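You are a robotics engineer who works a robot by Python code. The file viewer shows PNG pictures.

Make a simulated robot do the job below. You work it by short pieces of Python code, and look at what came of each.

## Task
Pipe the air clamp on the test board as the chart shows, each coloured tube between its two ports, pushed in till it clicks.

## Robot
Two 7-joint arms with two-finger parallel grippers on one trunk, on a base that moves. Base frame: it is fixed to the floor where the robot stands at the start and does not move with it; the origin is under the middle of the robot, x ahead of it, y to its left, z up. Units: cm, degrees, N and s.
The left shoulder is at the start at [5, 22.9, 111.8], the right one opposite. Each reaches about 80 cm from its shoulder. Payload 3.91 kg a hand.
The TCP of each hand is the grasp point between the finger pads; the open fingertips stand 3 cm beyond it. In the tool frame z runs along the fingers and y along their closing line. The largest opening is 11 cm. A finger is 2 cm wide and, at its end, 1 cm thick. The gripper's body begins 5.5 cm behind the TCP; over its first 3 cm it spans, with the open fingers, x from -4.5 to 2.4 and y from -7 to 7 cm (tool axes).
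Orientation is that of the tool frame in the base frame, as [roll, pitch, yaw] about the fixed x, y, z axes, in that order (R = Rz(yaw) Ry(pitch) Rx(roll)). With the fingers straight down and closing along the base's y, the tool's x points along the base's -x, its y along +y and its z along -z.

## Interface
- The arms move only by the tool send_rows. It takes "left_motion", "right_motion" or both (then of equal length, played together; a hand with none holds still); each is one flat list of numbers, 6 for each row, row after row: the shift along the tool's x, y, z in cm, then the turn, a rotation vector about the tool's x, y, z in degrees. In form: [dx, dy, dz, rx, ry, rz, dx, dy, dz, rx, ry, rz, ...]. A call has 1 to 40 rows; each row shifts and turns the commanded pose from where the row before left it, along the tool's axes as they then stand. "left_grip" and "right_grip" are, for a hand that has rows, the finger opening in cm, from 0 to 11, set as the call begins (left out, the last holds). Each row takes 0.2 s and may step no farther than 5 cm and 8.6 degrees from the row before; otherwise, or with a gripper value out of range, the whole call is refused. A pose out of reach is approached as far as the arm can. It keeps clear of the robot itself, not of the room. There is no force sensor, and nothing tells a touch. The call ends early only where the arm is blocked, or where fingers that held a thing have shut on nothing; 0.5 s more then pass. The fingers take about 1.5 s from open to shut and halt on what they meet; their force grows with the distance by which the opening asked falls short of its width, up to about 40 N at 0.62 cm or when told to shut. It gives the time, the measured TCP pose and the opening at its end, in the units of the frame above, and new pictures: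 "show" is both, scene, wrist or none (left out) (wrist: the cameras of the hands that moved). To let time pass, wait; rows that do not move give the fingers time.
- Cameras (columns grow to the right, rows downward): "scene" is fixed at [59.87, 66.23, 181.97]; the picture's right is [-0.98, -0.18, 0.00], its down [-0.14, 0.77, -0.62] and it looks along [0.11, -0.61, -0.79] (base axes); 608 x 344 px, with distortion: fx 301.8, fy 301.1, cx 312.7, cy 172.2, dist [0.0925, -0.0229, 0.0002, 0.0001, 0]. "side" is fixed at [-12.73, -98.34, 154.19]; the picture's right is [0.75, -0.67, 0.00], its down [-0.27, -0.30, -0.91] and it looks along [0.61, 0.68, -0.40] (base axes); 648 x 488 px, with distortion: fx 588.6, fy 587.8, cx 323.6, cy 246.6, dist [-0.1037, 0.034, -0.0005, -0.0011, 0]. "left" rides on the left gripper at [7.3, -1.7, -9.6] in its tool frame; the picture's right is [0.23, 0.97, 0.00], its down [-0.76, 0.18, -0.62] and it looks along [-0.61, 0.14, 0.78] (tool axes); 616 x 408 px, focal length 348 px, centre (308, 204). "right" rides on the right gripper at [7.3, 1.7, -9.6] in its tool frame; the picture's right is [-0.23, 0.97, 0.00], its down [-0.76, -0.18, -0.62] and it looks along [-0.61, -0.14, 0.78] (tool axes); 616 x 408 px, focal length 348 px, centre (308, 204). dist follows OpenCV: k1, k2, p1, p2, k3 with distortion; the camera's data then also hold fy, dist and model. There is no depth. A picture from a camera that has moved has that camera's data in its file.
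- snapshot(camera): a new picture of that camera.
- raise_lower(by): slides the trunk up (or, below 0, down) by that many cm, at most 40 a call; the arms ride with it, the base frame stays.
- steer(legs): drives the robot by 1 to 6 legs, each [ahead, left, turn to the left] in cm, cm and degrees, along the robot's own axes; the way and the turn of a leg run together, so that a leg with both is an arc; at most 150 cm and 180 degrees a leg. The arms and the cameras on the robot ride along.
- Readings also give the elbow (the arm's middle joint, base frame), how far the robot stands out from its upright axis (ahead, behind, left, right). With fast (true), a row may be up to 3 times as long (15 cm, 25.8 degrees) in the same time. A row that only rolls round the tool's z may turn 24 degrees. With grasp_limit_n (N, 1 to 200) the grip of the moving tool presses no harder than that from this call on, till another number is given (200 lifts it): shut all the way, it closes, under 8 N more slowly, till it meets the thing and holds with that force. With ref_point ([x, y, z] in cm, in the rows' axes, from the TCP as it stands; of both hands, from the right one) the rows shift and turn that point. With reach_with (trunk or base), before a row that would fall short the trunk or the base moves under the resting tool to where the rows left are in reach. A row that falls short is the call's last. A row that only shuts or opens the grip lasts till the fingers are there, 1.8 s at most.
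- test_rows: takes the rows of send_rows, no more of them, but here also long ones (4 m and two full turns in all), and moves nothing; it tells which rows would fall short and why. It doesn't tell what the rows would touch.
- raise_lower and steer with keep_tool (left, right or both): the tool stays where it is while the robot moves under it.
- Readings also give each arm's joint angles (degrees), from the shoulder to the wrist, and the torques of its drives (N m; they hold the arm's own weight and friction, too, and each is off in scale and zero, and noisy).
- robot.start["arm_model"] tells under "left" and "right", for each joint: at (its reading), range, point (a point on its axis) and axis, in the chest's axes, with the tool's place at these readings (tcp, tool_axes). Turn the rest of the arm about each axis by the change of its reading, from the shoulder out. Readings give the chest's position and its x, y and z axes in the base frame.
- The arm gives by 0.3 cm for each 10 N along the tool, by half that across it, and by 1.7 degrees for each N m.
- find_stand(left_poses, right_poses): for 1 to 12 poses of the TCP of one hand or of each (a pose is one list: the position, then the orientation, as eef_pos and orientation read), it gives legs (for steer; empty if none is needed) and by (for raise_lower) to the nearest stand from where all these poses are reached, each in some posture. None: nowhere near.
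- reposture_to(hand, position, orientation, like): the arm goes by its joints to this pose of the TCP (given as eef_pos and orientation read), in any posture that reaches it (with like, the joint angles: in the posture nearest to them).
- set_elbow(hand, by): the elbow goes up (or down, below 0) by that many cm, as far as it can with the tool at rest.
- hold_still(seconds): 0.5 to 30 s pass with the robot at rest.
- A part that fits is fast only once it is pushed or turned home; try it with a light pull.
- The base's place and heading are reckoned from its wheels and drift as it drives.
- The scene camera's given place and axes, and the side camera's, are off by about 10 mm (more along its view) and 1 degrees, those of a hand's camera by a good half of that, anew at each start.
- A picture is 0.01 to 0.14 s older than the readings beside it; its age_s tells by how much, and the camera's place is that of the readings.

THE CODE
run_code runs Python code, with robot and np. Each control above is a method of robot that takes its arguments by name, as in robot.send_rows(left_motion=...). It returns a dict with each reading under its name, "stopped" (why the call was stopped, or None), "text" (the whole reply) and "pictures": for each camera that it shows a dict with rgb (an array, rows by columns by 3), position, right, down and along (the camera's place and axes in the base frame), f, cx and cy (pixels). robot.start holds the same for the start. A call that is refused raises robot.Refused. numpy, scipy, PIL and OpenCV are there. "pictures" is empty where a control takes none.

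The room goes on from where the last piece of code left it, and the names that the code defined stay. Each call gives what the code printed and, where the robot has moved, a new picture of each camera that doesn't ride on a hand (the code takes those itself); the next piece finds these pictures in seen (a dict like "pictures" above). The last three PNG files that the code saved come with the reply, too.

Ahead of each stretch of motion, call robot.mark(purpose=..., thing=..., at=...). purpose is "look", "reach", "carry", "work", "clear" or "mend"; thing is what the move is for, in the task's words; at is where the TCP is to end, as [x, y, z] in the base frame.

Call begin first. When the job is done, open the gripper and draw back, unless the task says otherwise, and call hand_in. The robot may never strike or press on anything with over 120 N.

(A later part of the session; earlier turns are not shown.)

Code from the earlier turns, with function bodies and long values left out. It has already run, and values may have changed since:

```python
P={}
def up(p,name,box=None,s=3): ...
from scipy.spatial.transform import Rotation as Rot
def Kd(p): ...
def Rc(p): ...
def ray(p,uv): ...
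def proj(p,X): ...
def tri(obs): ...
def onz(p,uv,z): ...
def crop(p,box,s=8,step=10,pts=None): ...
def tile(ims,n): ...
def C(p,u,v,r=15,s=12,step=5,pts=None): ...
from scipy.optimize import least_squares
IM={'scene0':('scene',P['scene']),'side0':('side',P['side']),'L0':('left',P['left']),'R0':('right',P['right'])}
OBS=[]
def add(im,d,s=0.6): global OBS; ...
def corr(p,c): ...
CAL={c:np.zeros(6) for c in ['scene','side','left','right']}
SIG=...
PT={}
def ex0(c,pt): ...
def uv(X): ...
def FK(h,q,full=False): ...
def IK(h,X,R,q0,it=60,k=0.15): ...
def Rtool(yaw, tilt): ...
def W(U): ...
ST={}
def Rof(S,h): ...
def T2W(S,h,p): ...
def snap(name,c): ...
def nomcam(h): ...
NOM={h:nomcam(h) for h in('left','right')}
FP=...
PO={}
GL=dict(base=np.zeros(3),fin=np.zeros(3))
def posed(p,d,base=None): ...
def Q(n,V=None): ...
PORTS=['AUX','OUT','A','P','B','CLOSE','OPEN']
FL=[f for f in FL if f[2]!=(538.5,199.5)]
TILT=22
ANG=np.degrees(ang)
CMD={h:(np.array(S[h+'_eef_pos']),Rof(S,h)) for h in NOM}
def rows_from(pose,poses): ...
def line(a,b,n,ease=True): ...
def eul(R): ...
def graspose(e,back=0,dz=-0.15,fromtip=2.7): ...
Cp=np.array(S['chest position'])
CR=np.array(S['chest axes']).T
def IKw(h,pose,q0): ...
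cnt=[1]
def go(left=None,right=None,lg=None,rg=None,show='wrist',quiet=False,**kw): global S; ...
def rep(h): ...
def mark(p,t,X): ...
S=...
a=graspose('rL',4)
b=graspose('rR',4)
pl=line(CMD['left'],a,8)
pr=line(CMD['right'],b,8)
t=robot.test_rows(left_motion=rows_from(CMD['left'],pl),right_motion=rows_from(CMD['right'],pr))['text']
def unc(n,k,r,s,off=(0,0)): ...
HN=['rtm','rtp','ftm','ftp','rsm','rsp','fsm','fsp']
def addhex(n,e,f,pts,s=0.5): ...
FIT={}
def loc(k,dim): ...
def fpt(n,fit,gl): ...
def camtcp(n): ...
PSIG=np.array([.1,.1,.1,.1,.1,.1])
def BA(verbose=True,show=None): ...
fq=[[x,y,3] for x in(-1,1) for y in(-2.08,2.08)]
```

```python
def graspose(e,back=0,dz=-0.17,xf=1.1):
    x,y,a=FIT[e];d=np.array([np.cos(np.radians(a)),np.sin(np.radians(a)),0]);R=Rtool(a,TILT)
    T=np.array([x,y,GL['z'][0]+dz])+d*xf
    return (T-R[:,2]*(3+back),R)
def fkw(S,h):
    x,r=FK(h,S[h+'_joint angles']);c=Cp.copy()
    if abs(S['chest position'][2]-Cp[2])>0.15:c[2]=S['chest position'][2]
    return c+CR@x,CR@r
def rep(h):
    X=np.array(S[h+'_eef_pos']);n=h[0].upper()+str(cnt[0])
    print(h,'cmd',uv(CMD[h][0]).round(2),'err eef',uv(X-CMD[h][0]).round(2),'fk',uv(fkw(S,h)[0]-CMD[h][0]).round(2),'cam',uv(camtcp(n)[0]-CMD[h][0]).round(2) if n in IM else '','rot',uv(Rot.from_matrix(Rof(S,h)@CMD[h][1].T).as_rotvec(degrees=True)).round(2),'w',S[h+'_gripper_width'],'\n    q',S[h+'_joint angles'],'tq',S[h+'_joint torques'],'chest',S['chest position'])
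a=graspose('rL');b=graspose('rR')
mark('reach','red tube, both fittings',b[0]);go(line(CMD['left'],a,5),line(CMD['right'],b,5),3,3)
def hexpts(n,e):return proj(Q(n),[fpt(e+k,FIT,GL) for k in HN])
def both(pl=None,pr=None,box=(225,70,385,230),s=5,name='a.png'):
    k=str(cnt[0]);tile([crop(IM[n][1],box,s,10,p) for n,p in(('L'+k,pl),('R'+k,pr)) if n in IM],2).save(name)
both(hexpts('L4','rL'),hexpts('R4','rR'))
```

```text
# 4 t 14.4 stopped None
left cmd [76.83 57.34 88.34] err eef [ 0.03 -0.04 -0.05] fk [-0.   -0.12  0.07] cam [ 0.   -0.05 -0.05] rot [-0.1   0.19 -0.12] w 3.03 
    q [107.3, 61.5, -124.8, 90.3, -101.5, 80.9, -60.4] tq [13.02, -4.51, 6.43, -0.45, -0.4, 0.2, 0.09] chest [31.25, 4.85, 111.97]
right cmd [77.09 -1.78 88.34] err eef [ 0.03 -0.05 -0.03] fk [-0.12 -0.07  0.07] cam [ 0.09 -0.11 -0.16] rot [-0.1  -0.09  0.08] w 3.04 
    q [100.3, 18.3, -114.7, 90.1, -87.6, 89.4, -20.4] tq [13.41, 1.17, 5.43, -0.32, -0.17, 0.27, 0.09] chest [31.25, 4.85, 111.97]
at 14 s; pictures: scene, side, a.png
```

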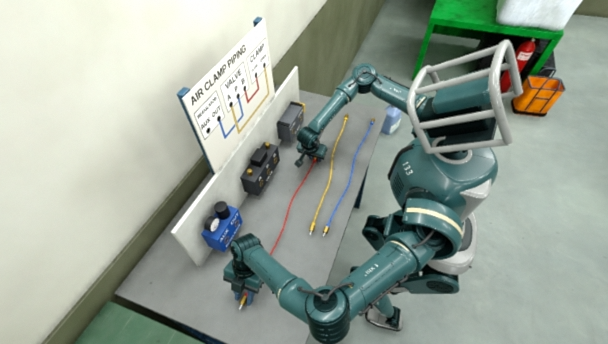

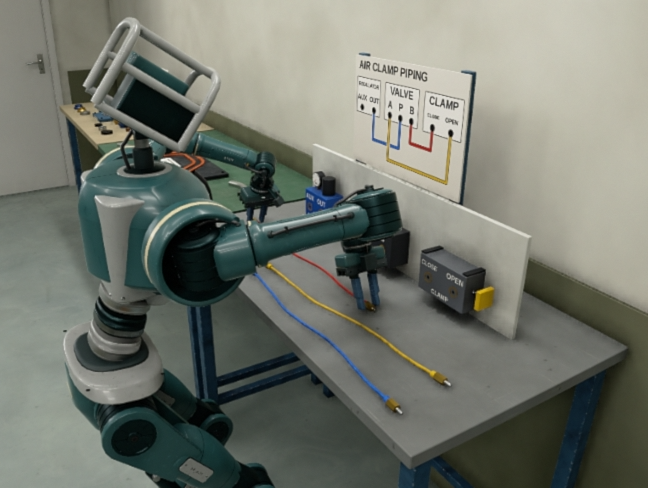

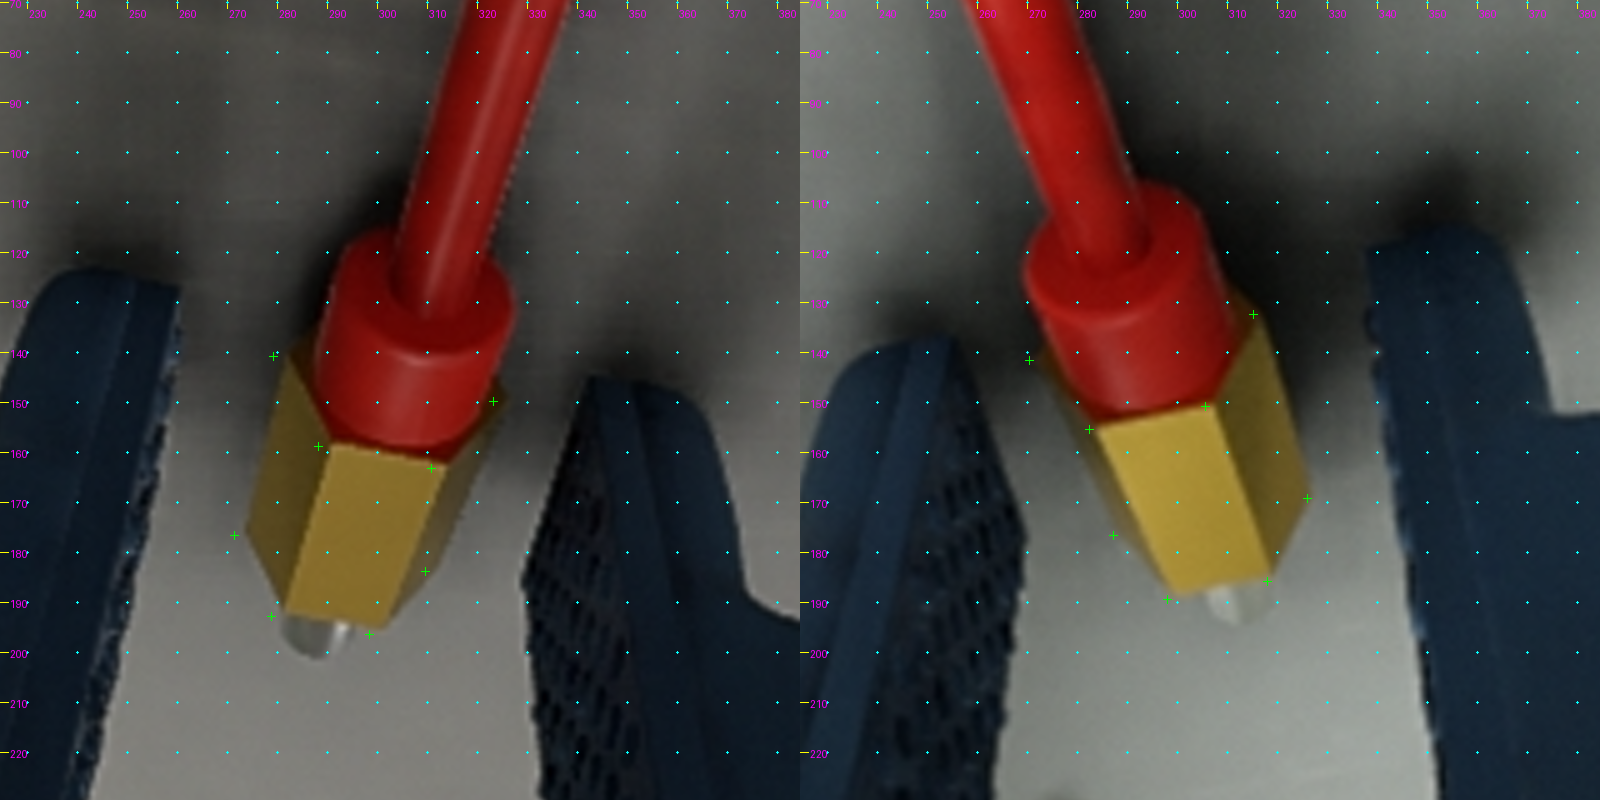

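```python
def ub(box=(225,70),s=5,off=(0,0)):return lambda X,Y:tuple(np.array(box[:2])+(np.array([X,Y])-off-(s-1)/2)/s)
addhex('L4','rL',ub(),[(332,442),(446,464),(283,610),(384,629),(287,352),(508,398),(245,532),(438,566)])
addhex('R4','rR',ub(off=(800,0)),[(1097,427),(1214,403),(1175,595),(1273,577),(1037,358),(1260,311),(1122,533),(1312,497)])
go([CMD['left']],[CMD['right']],0,0)
both(box=(245,90,355,220),s=7)
```

```text
# 5 t 15.2 stopped None
left cmd [76.83 57.34 88.34] err eef [ 0.03 -0.04 -0.05] fk [-0.   -0.12 -0.08] cam [-0.   -0.06 -0.06] rot [-0.1   0.19 -0.12] w 1.55 
    q [107.3, 61.5, -124.8, 90.3, -101.5, 80.9, -60.4] tq [13.46, -3.82, 6.62, -0.69, -0.27, 0.32, 0.1] chest [31.24, 4.86, 111.96]
right cmd [77.09 -1.78 88.34] err eef [ 0.02 -0.05 -0.03] fk [-0.12 -0.07 -0.08] cam [ 0.08 -0.12 -0.15] rot [-0.1  -0.09  0.08] w 1.53 
    q [100.3, 18.3, -114.7, 90.1, -87.6, 89.4, -20.4] tq [13.15, 0.6, 5.67, -0.64, -0.06, 0.35, 0.07] chest [31.24, 4.86, 111.96]
at 15 s; pictures: scene, side, a.png
```

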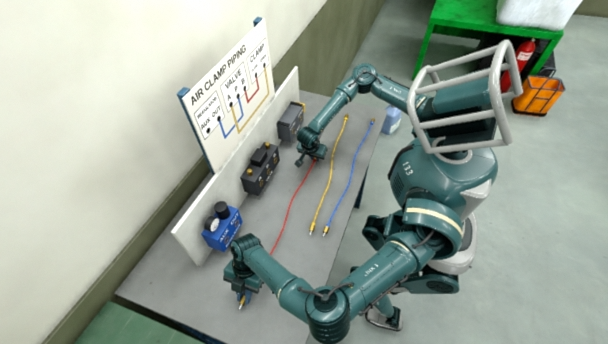

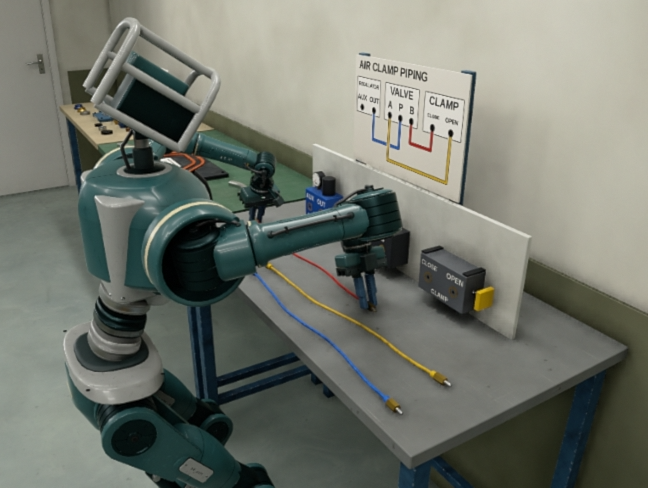

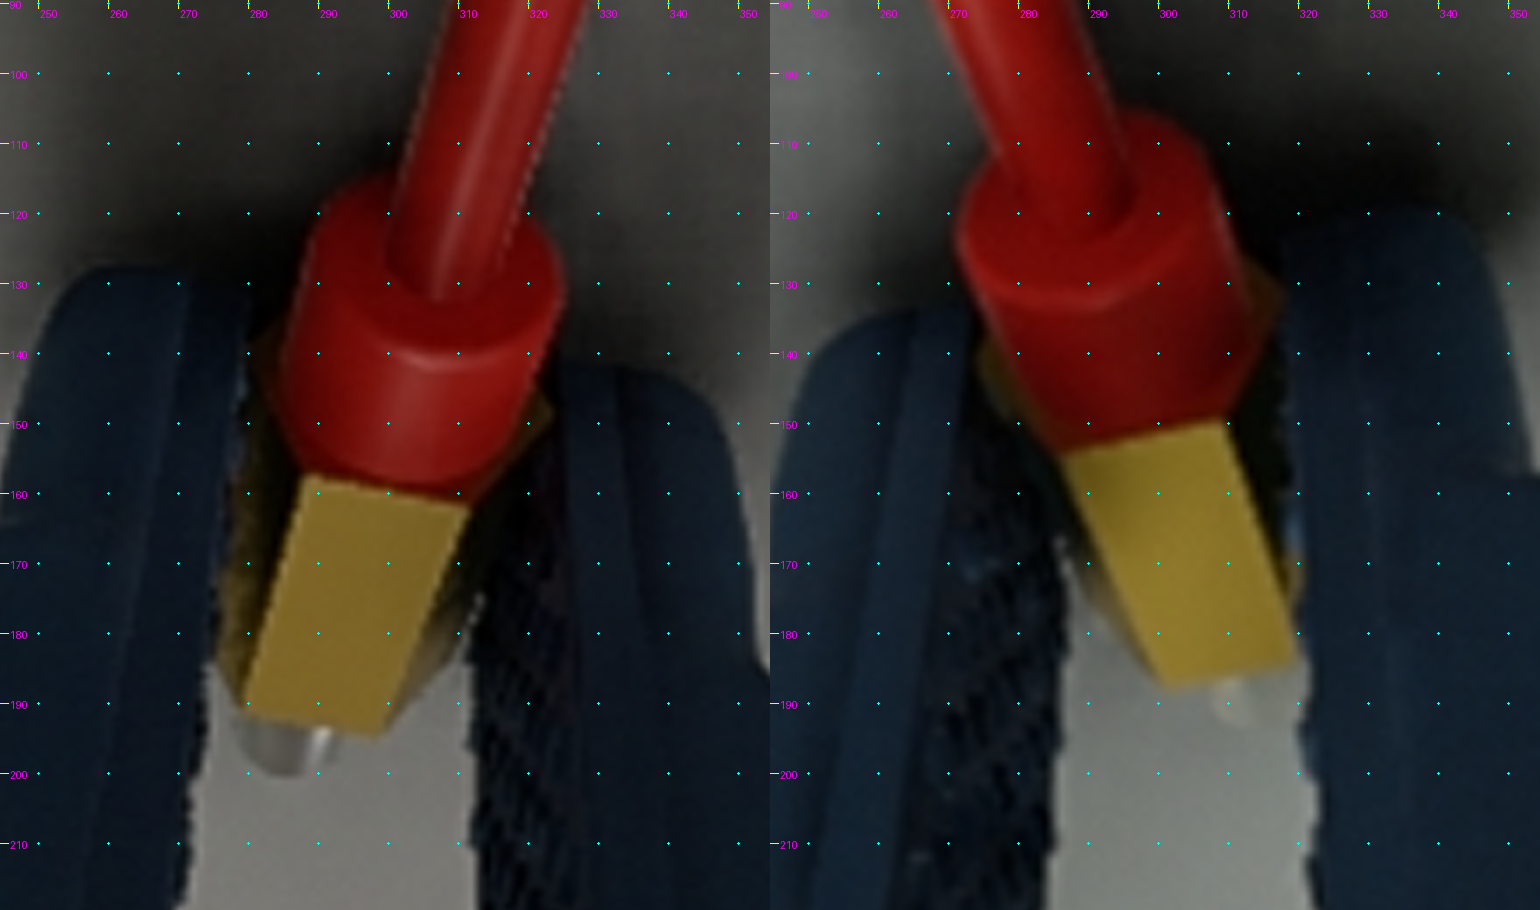

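```python
BA(show=4)
def tcp(n):
    q=posed(IM[n][1],PO.get(n,np.zeros(6)));h=IM[n][0];U,_,Vt=np.linalg.svd(Rc(q));R=U@Vt@Rc(NOM[h]).T
    return q['position']-R@NOM[h]['position'],R
def Rz(a):return Rot.from_euler('z',a,degrees=True).as_matrix()
HOLD={}
def sethold(h,n,e):
    X,R=tcp(n);o=R.T@(np.r_[FIT[e][:2],GL['z']]-X);print(h,'in hand',o.round(2),Rot.from_matrix(Rtool(0,TILT)@R.T@Rz(FIT[e][2])).as_rotvec(degrees=True).round(1));o[1]=0
    HOLD[h]=(o,Rtool(0,TILT).T)
sethold('left','L4','rL');sethold('right','R4','rR')
def fpose(h,U,yaw):
    o,Rf=HOLD[h];R=Rz(yaw+ANG)@Rf.T;return (W(U)-R@o,R)
def fnow(h):
    X,R=CMD[h];o,Rf=HOLD[h];d=R@Rf[:,0];return np.r_[uv(X+R@o),np.degrees(np.arctan2(d[1],d[0]))-ANG]
from scipy.interpolate import PchipInterpolator
def fpath(h,ts,keys,n):
    f=PchipInterpolator([0]+ts,np.array([fnow(h)]+keys));out=[]
    for i in range(1,n+1):
        t=i/n;t=0.4*t+0.6*(3*t*t-2*t**3);k=f(t);out.append(fpose(h,k[:3],k[3]))
    return out
def ok(pl=None,pr=None):
    a={}
    if pl:a['left_motion']=rows_from(CMD['left'],pl)
    if pr:a['right_motion']=rows_from(CMD['right'],pr)
    t=robot.test_rows(**a)['text'];print(t);return t.startswith('every')
pl=fpath('left',[0.25,1],[[77,54.5,89,80],[81,33,94,30]],12)
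pr=fpath('right',[0.25,1],[[77.2,-1.8,89,-80],[81,-6,94,-30]],12)
if ok(pl,pr):
    mark('carry','red tube',pl[-1][0]);go(pl,pr)
    both(box=(0,0,616,300),s=1)
    snap('sd','side');crop(IM['sd'][1],(200,150,500,430),4,20).save('b.png')
```

```text
cost 26.8 {'base': (array([-0.01,  0.21,  0.14]), array([0.17, 0.23, 0.14])), 'fin': (array([-0.04,  0.06, -0.01]), array([0.01, 0.04, 0.05])), 'dim': (array([2.41, 0.84, 3.98, 0.36]), array([0.02, 0.01, 0.11, 0.11])), 'z': (array([85.7]), array([0.12]))} [ 0.   0.3  0.1 -0.2  0.2 -0.   0.1  0.   0.3 -0.   0.2  0.1 -0.2  0.   0.   0.1  0.2 -0.   0.   0.  -0.5 -0.7  0.3  0.1  0.2 -0. ]
scene [-0.2  -0.42 -0.68  0.13 -0.44  0.1 ] [0.72 0.7  0.42 0.32 0.34 0.26]
side [ 0.71  0.66  0.93 -0.2   0.25 -0.5 ] [0.44 0.53 0.54 0.2  0.16 0.23]
left [ 0.45 -0.07  0.61  0.26 -0.04 -0.  ] [0.03 0.04 0.1  0.11 0.11 0.06]
right [ 0.17 -0.04  0.71 -0.85  0.31 -0.03] [0.03 0.04 0.1  0.12 0.13 0.07]
A [89.47 21.35 92.3 ] [0.09 0.1  0.13]
AUX [89.39 45.68 92.3 ] [0.12 0.13 0.13]
B [89.51  9.27 92.3 ] [0.09 0.08 0.13]
CLOSE [89.57 -8.56 92.3 ] [0.09 0.1  0.13]
OPEN [ 89.59 -17.04  92.3 ] [0.09 0.11 0.12]
OUT [89.41 39.3  92.3 ] [0.12 0.22 0.13]
P [89.49 15.31 92.3 ] [0.09 0.08 0.13]
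rL [76.81 57.37] 90.3 [0.06 0.13 0.25]
rR [77.1  -1.83] -90.0 [0.06 0.12 0.28]
yL [66.5  27.41] 97.4 [0.12 0.15 2.11]
yR [ 72.71 -31.42] -84.9 [0.09 0.15 0.99]
bL [61.47 26.17] 90.8 [0.12 0.15 2.  ]
bR [ 60.42 -32.95] -90.5 [0.12 0.15 1.  ]
L2 rms 0.18 [-0.05 -0.02 -0.01 -0.02  0.02  0.01]
R2 rms 0.28 [-0.02  0.02  0.02  0.   -0.01 -0.03]
L4 rms 0.2 [ 0.07  0.01  0.02  0.02 -0.01 -0.01]
R4 rms 0.18 [-0.03  0.03  0.02  0.    0.   -0.01]
left in hand [0.92 0.09 2.45] [-0.2 -0.1  0.1]
right in hand [ 0.98 -0.04  2.31] [ 0.   0.1 -0. ]
every row is in reach
# 6 t 16.6 stopped stopped in row 6 (left hand): the held thing left the tool; the commanded pose is now the measured one
t: 16.6
left_eef_pos: [85.62, 36.91, 92.98]
left_orientation: [-179.7, 22.3, -117.9]
left_gripper_width: 0.0
left_joint angles: [112.5, 61.7, -121.8, 100.4, -103.0, 83.9, -69.2]
left_joint torques: [12.63, -4.58, 7.15, -0.08, -0.22, 0.15, 0.01]
left_elbow: [60.11, 49.67, 117.0]
right_eef_pos: [75.78, -16.56, 92.8]
right_orientation: [179.8, 21.9, 96.1]
right_gripper_width: 1.53
right_joint angles: [105.7, 21.4, -112.6, 95.9, -89.6, 90.2, -34.8]
right_joint torques: [13.04, 0.04, 5.94, -1.4, -0.11, 0.45, 0.12]
right_elbow: [58.73, -33.22, 119.18]
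left joints allow a turn about the tool's z of: [100.0, -240.0]
right joints allow a turn about the tool's z of: [200.0, -130.0]
trunk travel left (down, up): [-33.9, 16.4]
robot x, y, heading: [31.52, 4.75, -10.3]
stands out: [53.1, 29.5, 56.4, 39.1]
chest position: [31.25, 4.85, 111.96]
chest axes: [[0.984, -0.1781, -0.0001], [0.1781, 0.984, 0.0001], [0.0, -0.0001, 1.0]]
stopped in row 6 (left hand): the held thing left the tool; the commanded pose is now the measured one
left cmd [80.94 32.97 96.62] err eef [-3.65 19.18 -3.64] fk [-3.75 19.1  -3.79] cam [-3.56 19.27 -3.66] rot [ 0.06 -0.41 42.67] w 0.0 
    q [112.5, 61.7, -121.8, 100.4, -103.0, 83.9, -69.2] tq [12.63, -4.58, 7.15, -0.08, -0.22, 0.15, 0.01] chest [31.25, 4.85, 111.96]
right cmd [81.04 -6.02 96.51] err eef [-3.5   3.8  -3.71] fk [-3.61  3.84 -3.71] cam [-3.45  3.93 -3.82] rot [  0.2   -0.09 -43.14] w 1.53 
    q [105.7, 21.4, -112.6, 95.9, -89.6, 90.2, -34.8] tq [13.04, 0.04, 5.94, -1.4, -0.11, 0.45, 0.12] chest [31.25, 4.85, 111.96]
at 17 s; pictures: scene, side, a.png, b.png
```

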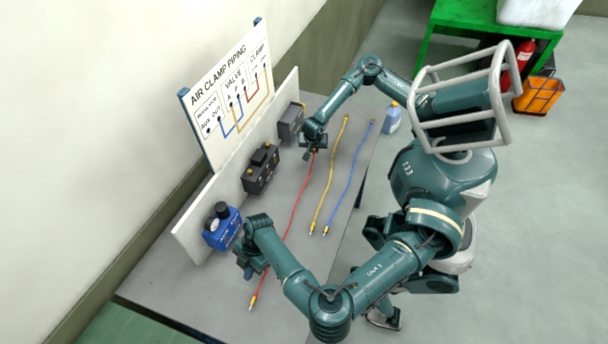

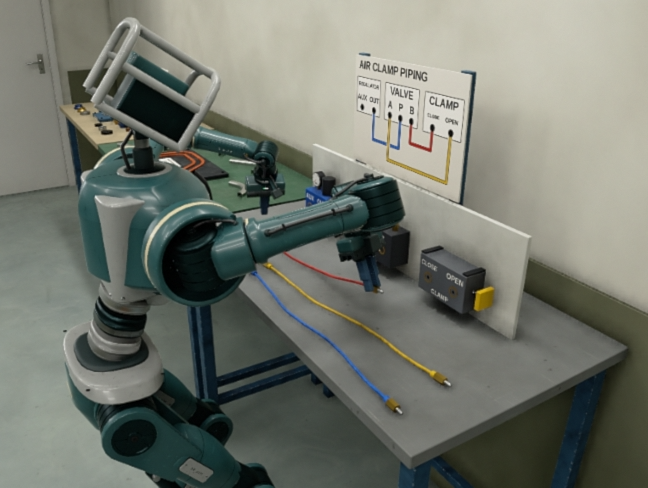

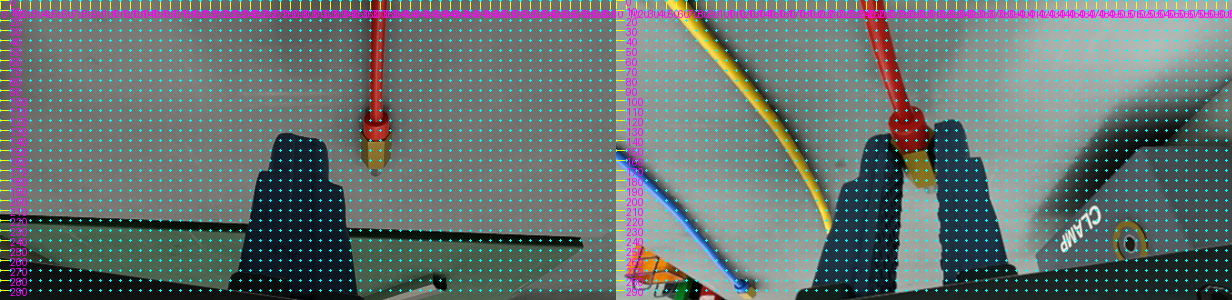

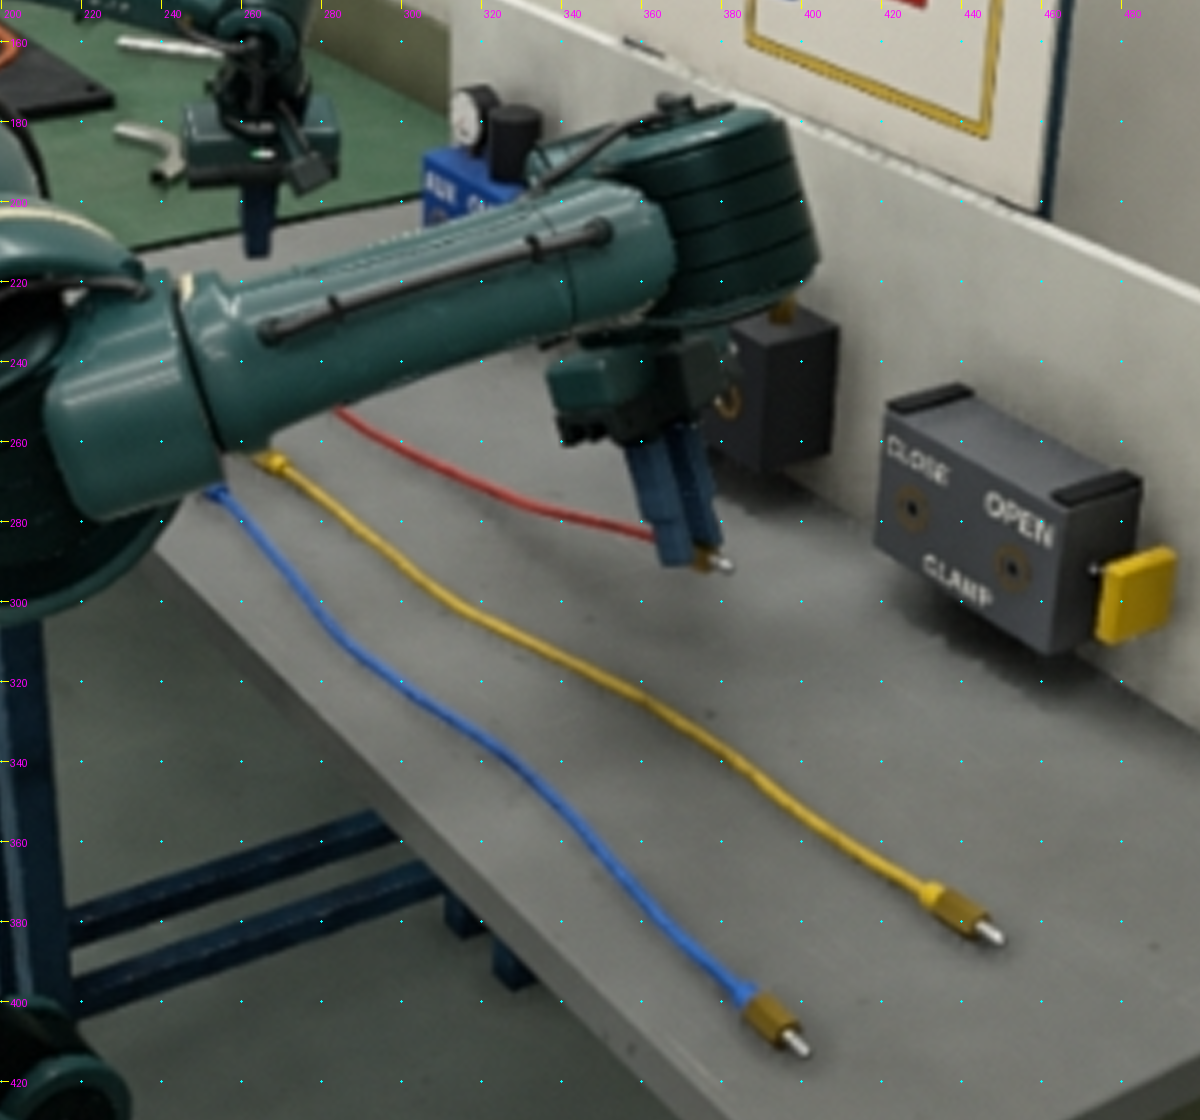

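```python
def resync():
    for h in NOM:
        X=np.array(S[h+'_eef_pos']);n=h[0].upper()+str(cnt[0])
        if n in IM:X=(X+camtcp(n)[0])/2;R=Rot.from_matrix([Rof(S,h),camtcp(n)[1]]).mean().as_matrix()
        else:R=Rof(S,h)
        CMD[h]=(X,R)
resync()
def br(p,g=0.6):return ((p['rgb']/255.)**g*255).astype(np.uint8)
snap('L6b','left');snap('R6b','right')
tile([crop(br(IM[n][1]),(250,95,350,215),7,10) for n in ['R5','R6b']],2).save('a.png')
tile([crop(br(IM[n][1]),(330,90,420,190),8,10) for n in ['L6','L6b']],2).save('b.png')
snap('sc','scene')
bx=[[x,y,z] for x in(-4.5,) for y in(-2,2) for z in(-5.5,-8.5,-11.5)]
tile([crop(br(IM['sd'][1]),(325,215,405,305),8,10,proj(Q('sd'),T2W(S,'right',bx))),crop(br(P['scene']),(400,80,460,160),10,10,proj(Q('sc'),T2W(robot.start,'left',bx)))],2).save('c.png')
```

```text
at 17 s; pictures: a.png, b.png, c.png
```

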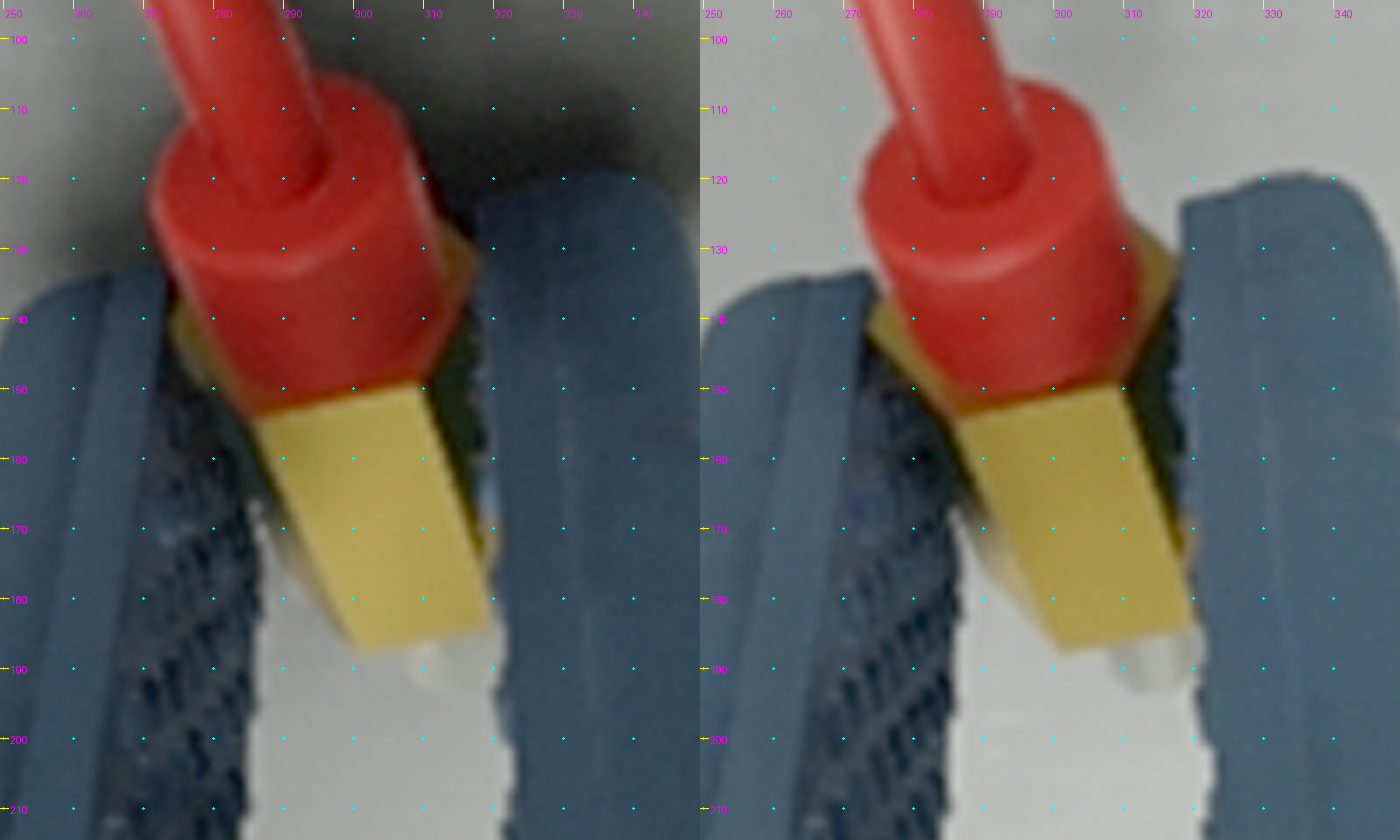

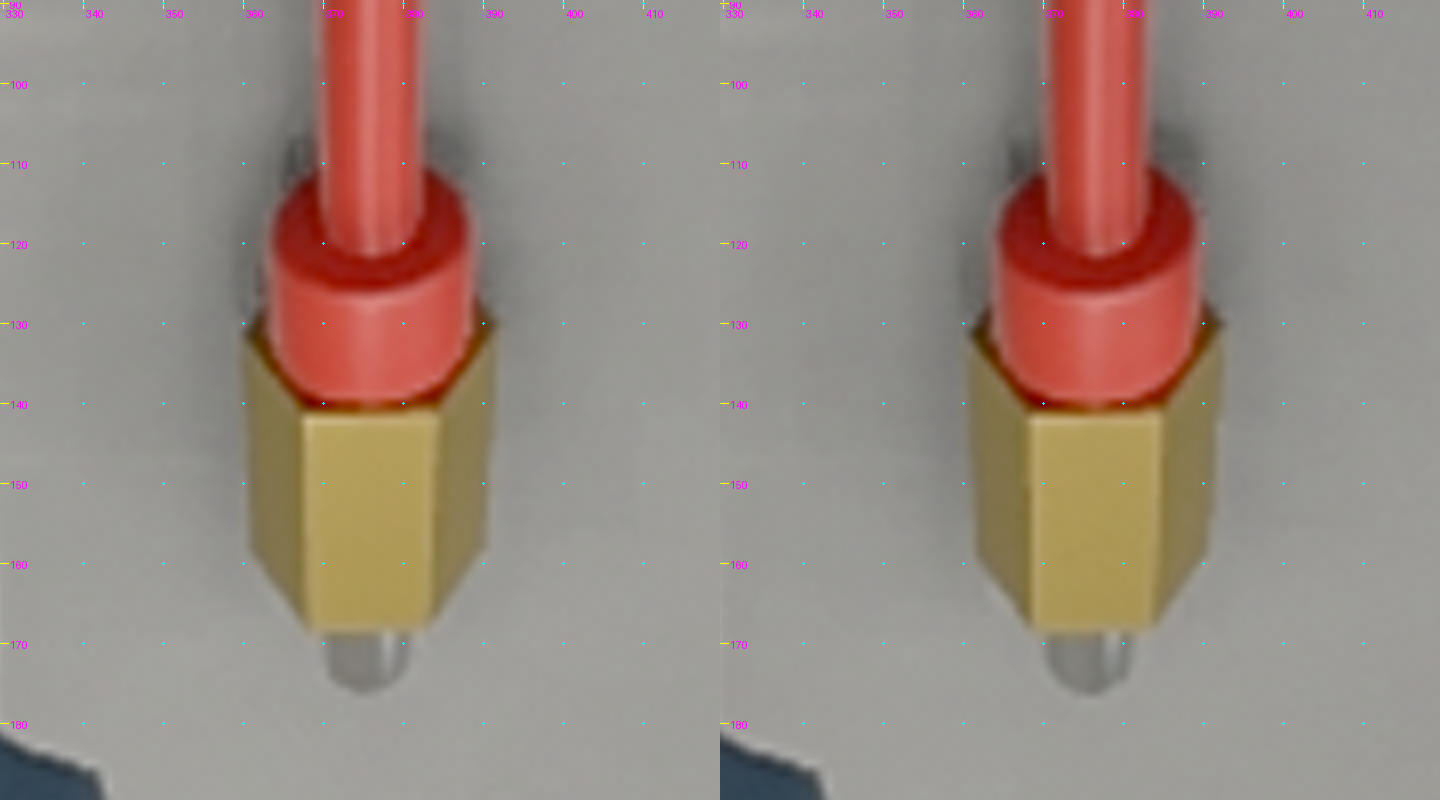

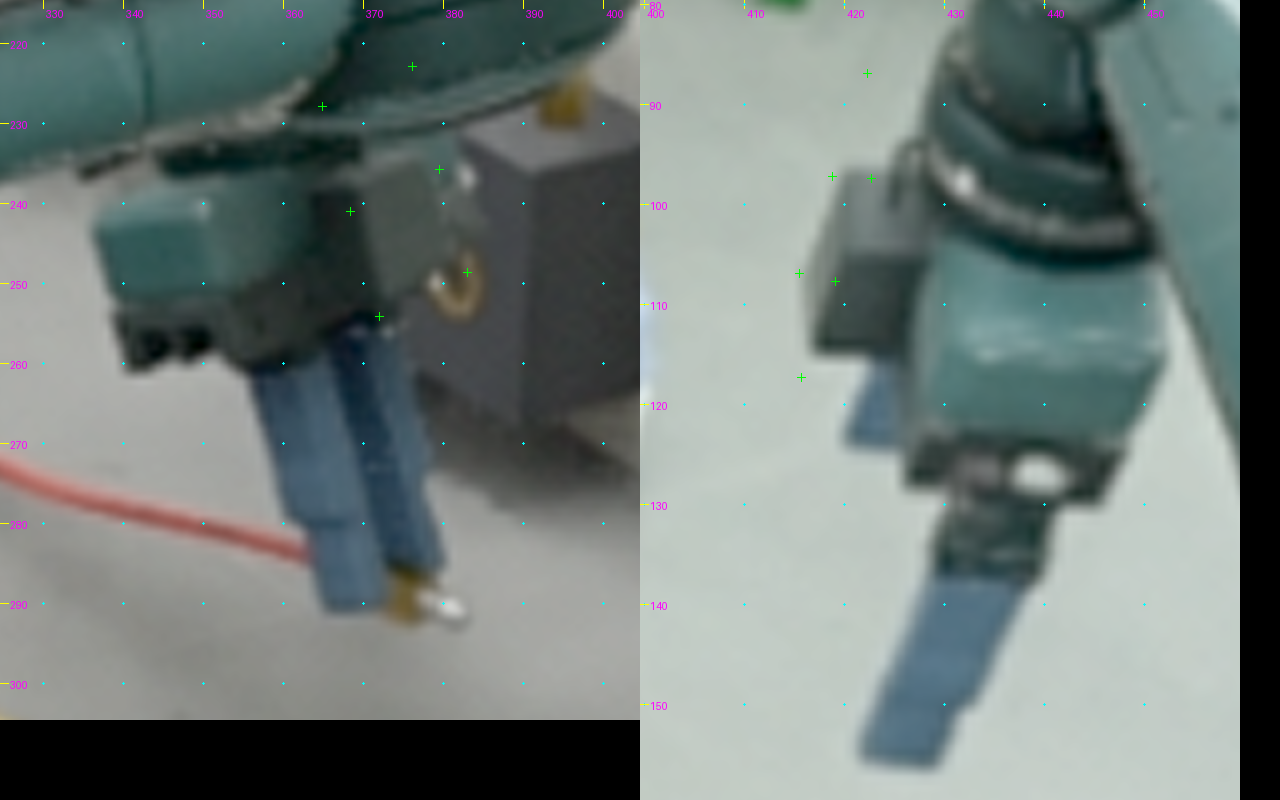

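```python
DIM=np.array([2.41,0.84,3.98,0.36]);ZF=85.71
def fittable(n,f,pts,x0):
    ks=[k for k,p in zip(HN,pts) if p];u=np.array([f(*p) for p in pts if p]);q=Q(n)
    def r(x):return np.r_[(proj(q,[fpt('xx'+k,{'xx':x[:3]},{'dim':DIM,'z':x[3:]}) for k in ks])-u).ravel()/0.3,(x[3]-ZF)/0.07]
    s=least_squares(r,np.r_[x0,ZF]);print(n,uv(np.r_[s.x[:2],s.x[3]]).round(2),round(s.x[2]-ANG,1),'rms',(0.3*np.sqrt((s.fun**2).mean())).round(2));return s.x[:3]
NOW=dict(FIT)
NOW['rL']=fittable('L6b',ub((330,90),8,(720,0)),[(1029,411),(1162,410),(1031,632),(1154,631),(968,333),(1224,323),(975,555),(1212,548)],FIT['rL'])
def graspose(e,tilt=12,back=0,gap=0.05,xf=1.05):
    x,y,a=NOW[e];d=Rz(a)[:,0];R=Rtool(a,tilt)
    T=np.array([x,y,ZF-0.727+gap+np.sin(np.radians(tilt))])+d*xf
    return (T-R[:,2]*(3+back),R)
def spline(poses,ts,n):
    X=PchipInterpolator(ts,[p[0] for p in poses]);R0=poses[0][1]
    V=PchipInterpolator(ts,[Rot.from_matrix(p[1]@R0.T).as_rotvec() for p in poses]);out=[]
    for i in range(1,n+1):
        t=i/n;t=0.4*t+0.6*(3*t*t-2*t**3);out.append((X(t),Rot.from_rotvec(V(t)).as_matrix()@R0))
    return out
a=graspose('rL',12);print(uv(a[0]),uv(CMD['left'][0]))
pl=spline([CMD['left'],graspose('rL',12,2.5),a],[0,0.65,1],9)
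if ok(pl):
    mark('mend','red tube, left fitting',a[0]);go(pl,None,3.2)
    def hexpts(n,e):return proj(Q(n),[fpt(e+k,NOW,{'dim':DIM,'z':[ZF]}) for k in HN])
    crop(br(IM['L7'][1]),(235,90,365,220),8,10,hexpts('L7','rL')).save('a.png')
```

```text
L6b [74.33 56.61 85.76] 94.1 rms 0.2
[74.2956838  57.03535311 88.17535449] [77.33810321 52.19283417 92.96963009]
every row is in reach
# 7 t 18.9 stopped None
left cmd [74.3  57.04 88.18] err eef [-0.11 -0.07 -0.03] fk [-0.16 -0.09 -0.07] cam [-0.03 -0.22  0.05] rot [ 0.18  0.31 -0.04] w 3.18 
    q [106.7, 68.9, -120.8, 93.5, -95.8, 80.4, -61.7] tq [12.29, -4.02, 6.63, 0.41, -0.24, 0.23, 0.13] chest [31.24, 4.86, 111.96]
at 19 s; pictures: scene, side, a.png
```

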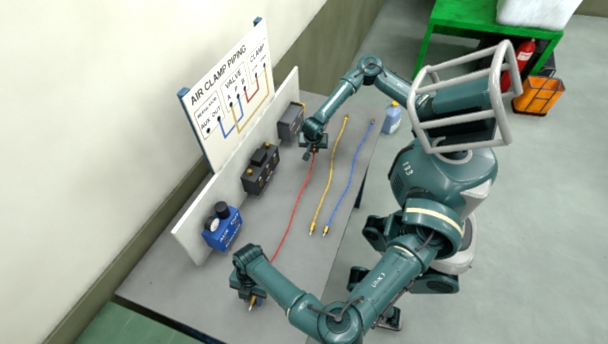

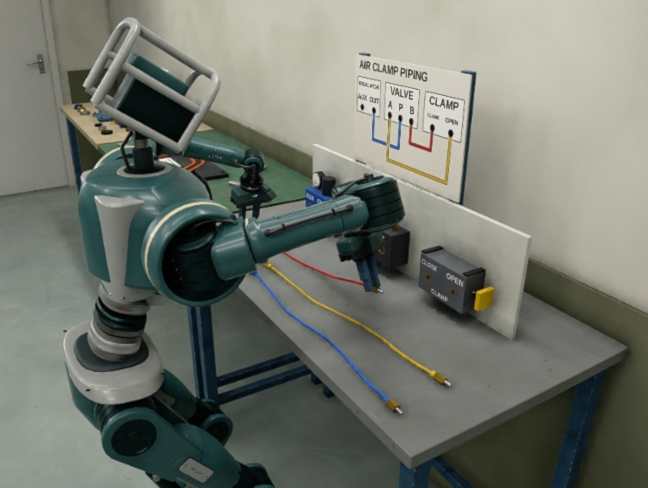

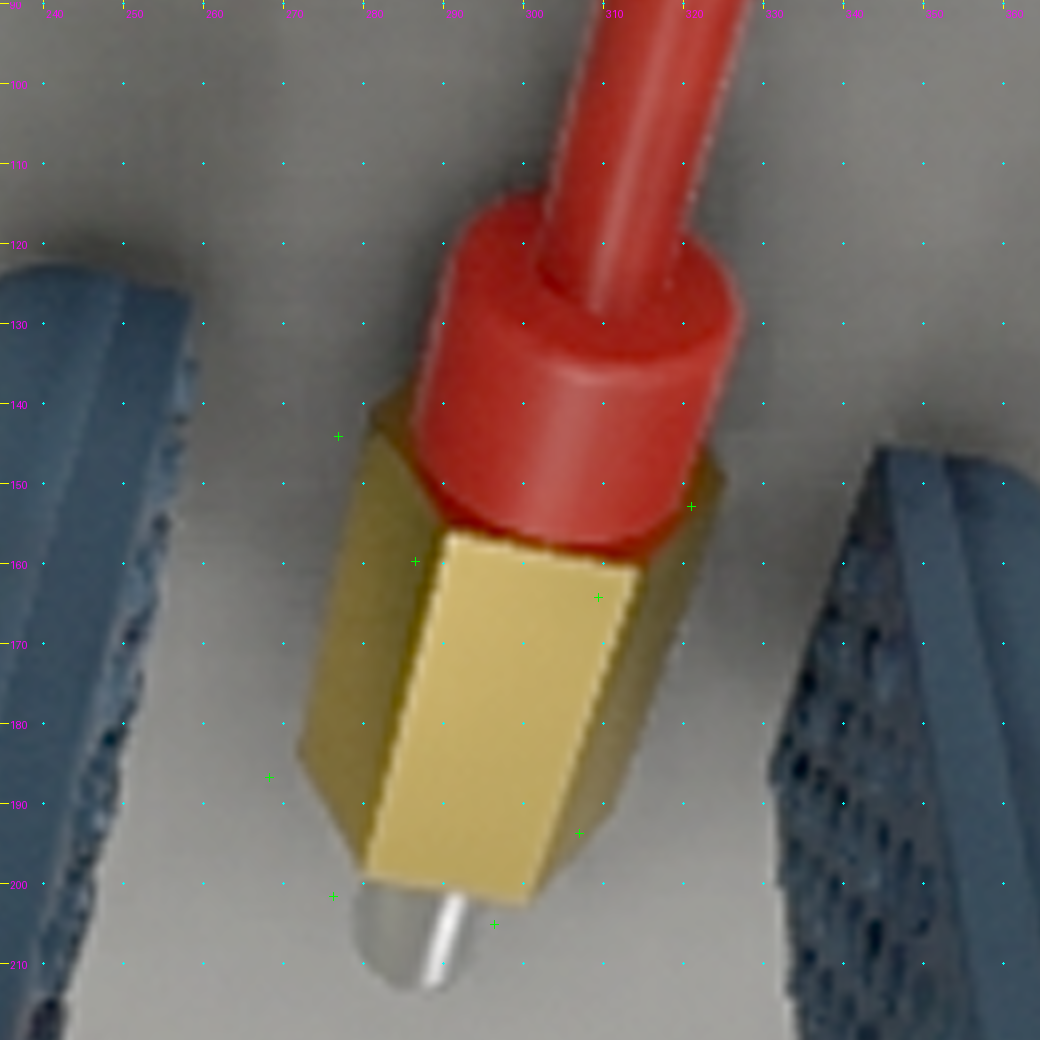

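```python
def inhand(h,f,pts,tilt,rs=(0.5,0.3,2),ys=5,o0=None,os_=5):
    ks=[k for k,p in zip(HN,pts) if p];u=np.array([f(*p) for p in pts if p]);q=corr(NOM[h],CAL[h]);Lc=np.array([loc(k,DIM) for k in ks]);R0=Rtool(0,tilt).T
    o0=np.array([1,0,2.3]) if o0 is None else o0
    Rf=lambda x:R0@Rot.from_rotvec(x[3:],degrees=True).as_matrix()
    def r(x):return np.r_[(proj(q,Lc@Rf(x).T+x[:3])-u).ravel()/0.25,x[3:]/rs,x[1]/ys,(x[:3]-o0)/os_]
    s=least_squares(r,np.r_[o0,0,0,0]);sd=np.sqrt(np.diag(np.linalg.inv(s.jac.T@s.jac)))
    print(h,'in hand',s.x.round(2),'sd',sd.round(2),'rms',(0.25*np.sqrt((s.fun[:u.size]**2).mean())).round(2));return s.x[:3],Rf(s.x)
inhand('left',ub(),[(332,442),(446,464),(283,610),(384,629),(287,352),(508,398),(245,532),(438,566)],22)
inhand('right',ub(off=(800,0)),[(1097,427),(1214,403),(1175,595),(1273,577),(1037,358),(1260,311),(1122,533),(1312,497)],22)
o,Rf=inhand('left',ub((235,90),8),[(445,527),(638,565),(363,877),(530,908),(369,409),(727,477),(297,752),(614,812)],12)
go([CMD['left']],None,0)
crop(br(IM['L8'][1]),(235,90,365,220),8,10).save('a.png')
```

```text
left in hand [ 0.93  0.09  2.43 -0.18  0.13  0.07] sd [0.03 0.01 0.05 0.27 0.19 0.16] rms 0.17
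right in hand [ 0.94 -0.05  2.38 -0.06 -0.19  0.03] sd [0.03 0.01 0.05 0.27 0.19 0.16] rms 0.17
left in hand [ 1.01  0.04  2.27 -0.12  0.11  0.53] sd [0.03 0.01 0.04 0.28 0.21 0.16] rms 0.32
# 8 t 19.6 stopped None
left cmd [74.3  57.04 88.18] err eef [-0.12 -0.05 -0.02] fk [-0.14 -0.13 -0.07] cam [-0.14 -0.08  0.04] rot [-0.31  0.17 -0.06] w 1.55 
    q [106.7, 69.1, -120.7, 93.5, -95.5, 80.1, -62.0] tq [11.91, -4.26, 6.83, -0.15, -0.14, 0.26, -0.02] chest [31.25, 4.86, 111.96]
at 20 s; pictures: scene, side, a.png
```

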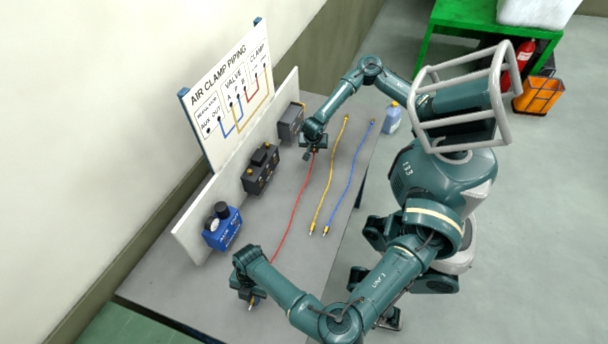

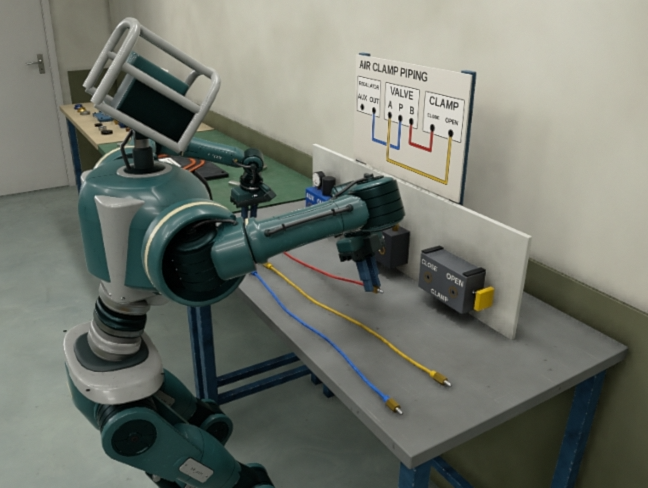

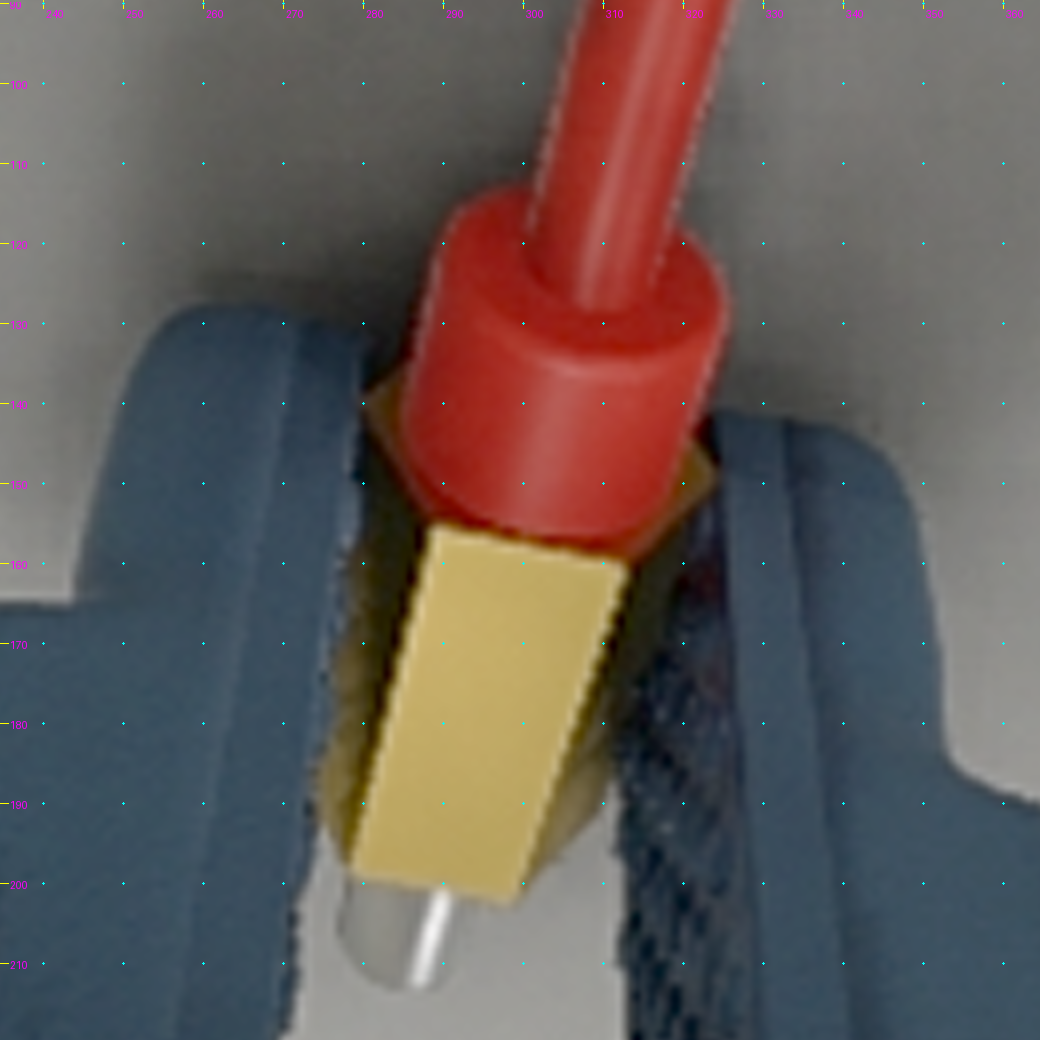

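```python
HOLD['left']=inhand('left',ub((235,90),8),[(431,520),(629,562),(350,873),(520,906),(362,401),(719,475),None,None],12,ys=0.02)
HOLD['right']=inhand('right',ub((250,95),7,(700,0)),[(953,419),(1121,382),(1058,652),(1199,627),(866,327),(1179,260),None,None],22,ys=0.02)
pl=fpath('left',[0.25,1],[[74.8,55.8,89.5,86],[82,28,100,22]],16)
pr=fpath('right',[0.25,1],[[77.8,-2.3,92,-70],[82,-7,100,-22]],16)
if ok(pl,pr):
    mark('carry','red tube',pl[-1][0]);go(pl,pr)
    both(box=(235,90,365,220),s=6)
    snap('sd','side');crop(IM['sd'][1],(200,150,500,430),4,20).save('b.png')
    def full(name='c.png'):
        k=str(cnt[0]);tile([crop(IM[n][1],(0,0,616,330),2,50,proj(Q(n),[PT[p] for p in PORTS if (PT[p]-Q(n)['position'])@Q(n)['along']>2])) for n in('L'+k,'R'+k) if n in IM],1).save(name)
    full()
```

```text
left in hand [ 1.04 -0.01  2.23  0.54 -0.2   0.37] sd [0.03 0.01 0.04 0.35 0.24 0.21] rms 0.39
right in hand [ 0.93  0.    2.41 -0.77  0.19 -0.12] sd [0.03 0.01 0.05 0.33 0.22 0.21] rms 0.36
every row is in reach
# 9 t 23.3 stopped None
left cmd [ 82.51  28.24 102.4 ] err eef [-0.13  0.06 -0.19] fk [-0.19  0.05 -0.14] cam [ 0.01  0.05 -0.14] rot [0.19 0.19 0.1 ] w 1.55 
    q [113.5, 34.7, -106.8, 91.3, -82.1, 83.4, -104.5] tq [16.38, -2.18, 7.75, -1.17, -0.2, -0.03, 0.08] chest [31.33, 4.89, 111.91]
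right cmd [ 81.94  -7.02 102.58] err eef [-0.07 -0.09  0.18] fk [-0.19 -0.05  0.2 ] cam [ 0.07 -0.05  0.15] rot [-0.15 -0.06  0.13] w 1.53 
    q [114.6, 38.0, -106.3, 101.6, -93.6, 82.6, -95.2] tq [12.4, -1.23, 6.19, -1.64, -0.37, 0.04, 0.13] chest [31.33, 4.89, 111.91]
at 24 s; pictures: scene, side, a.png, b.png, c.png
```

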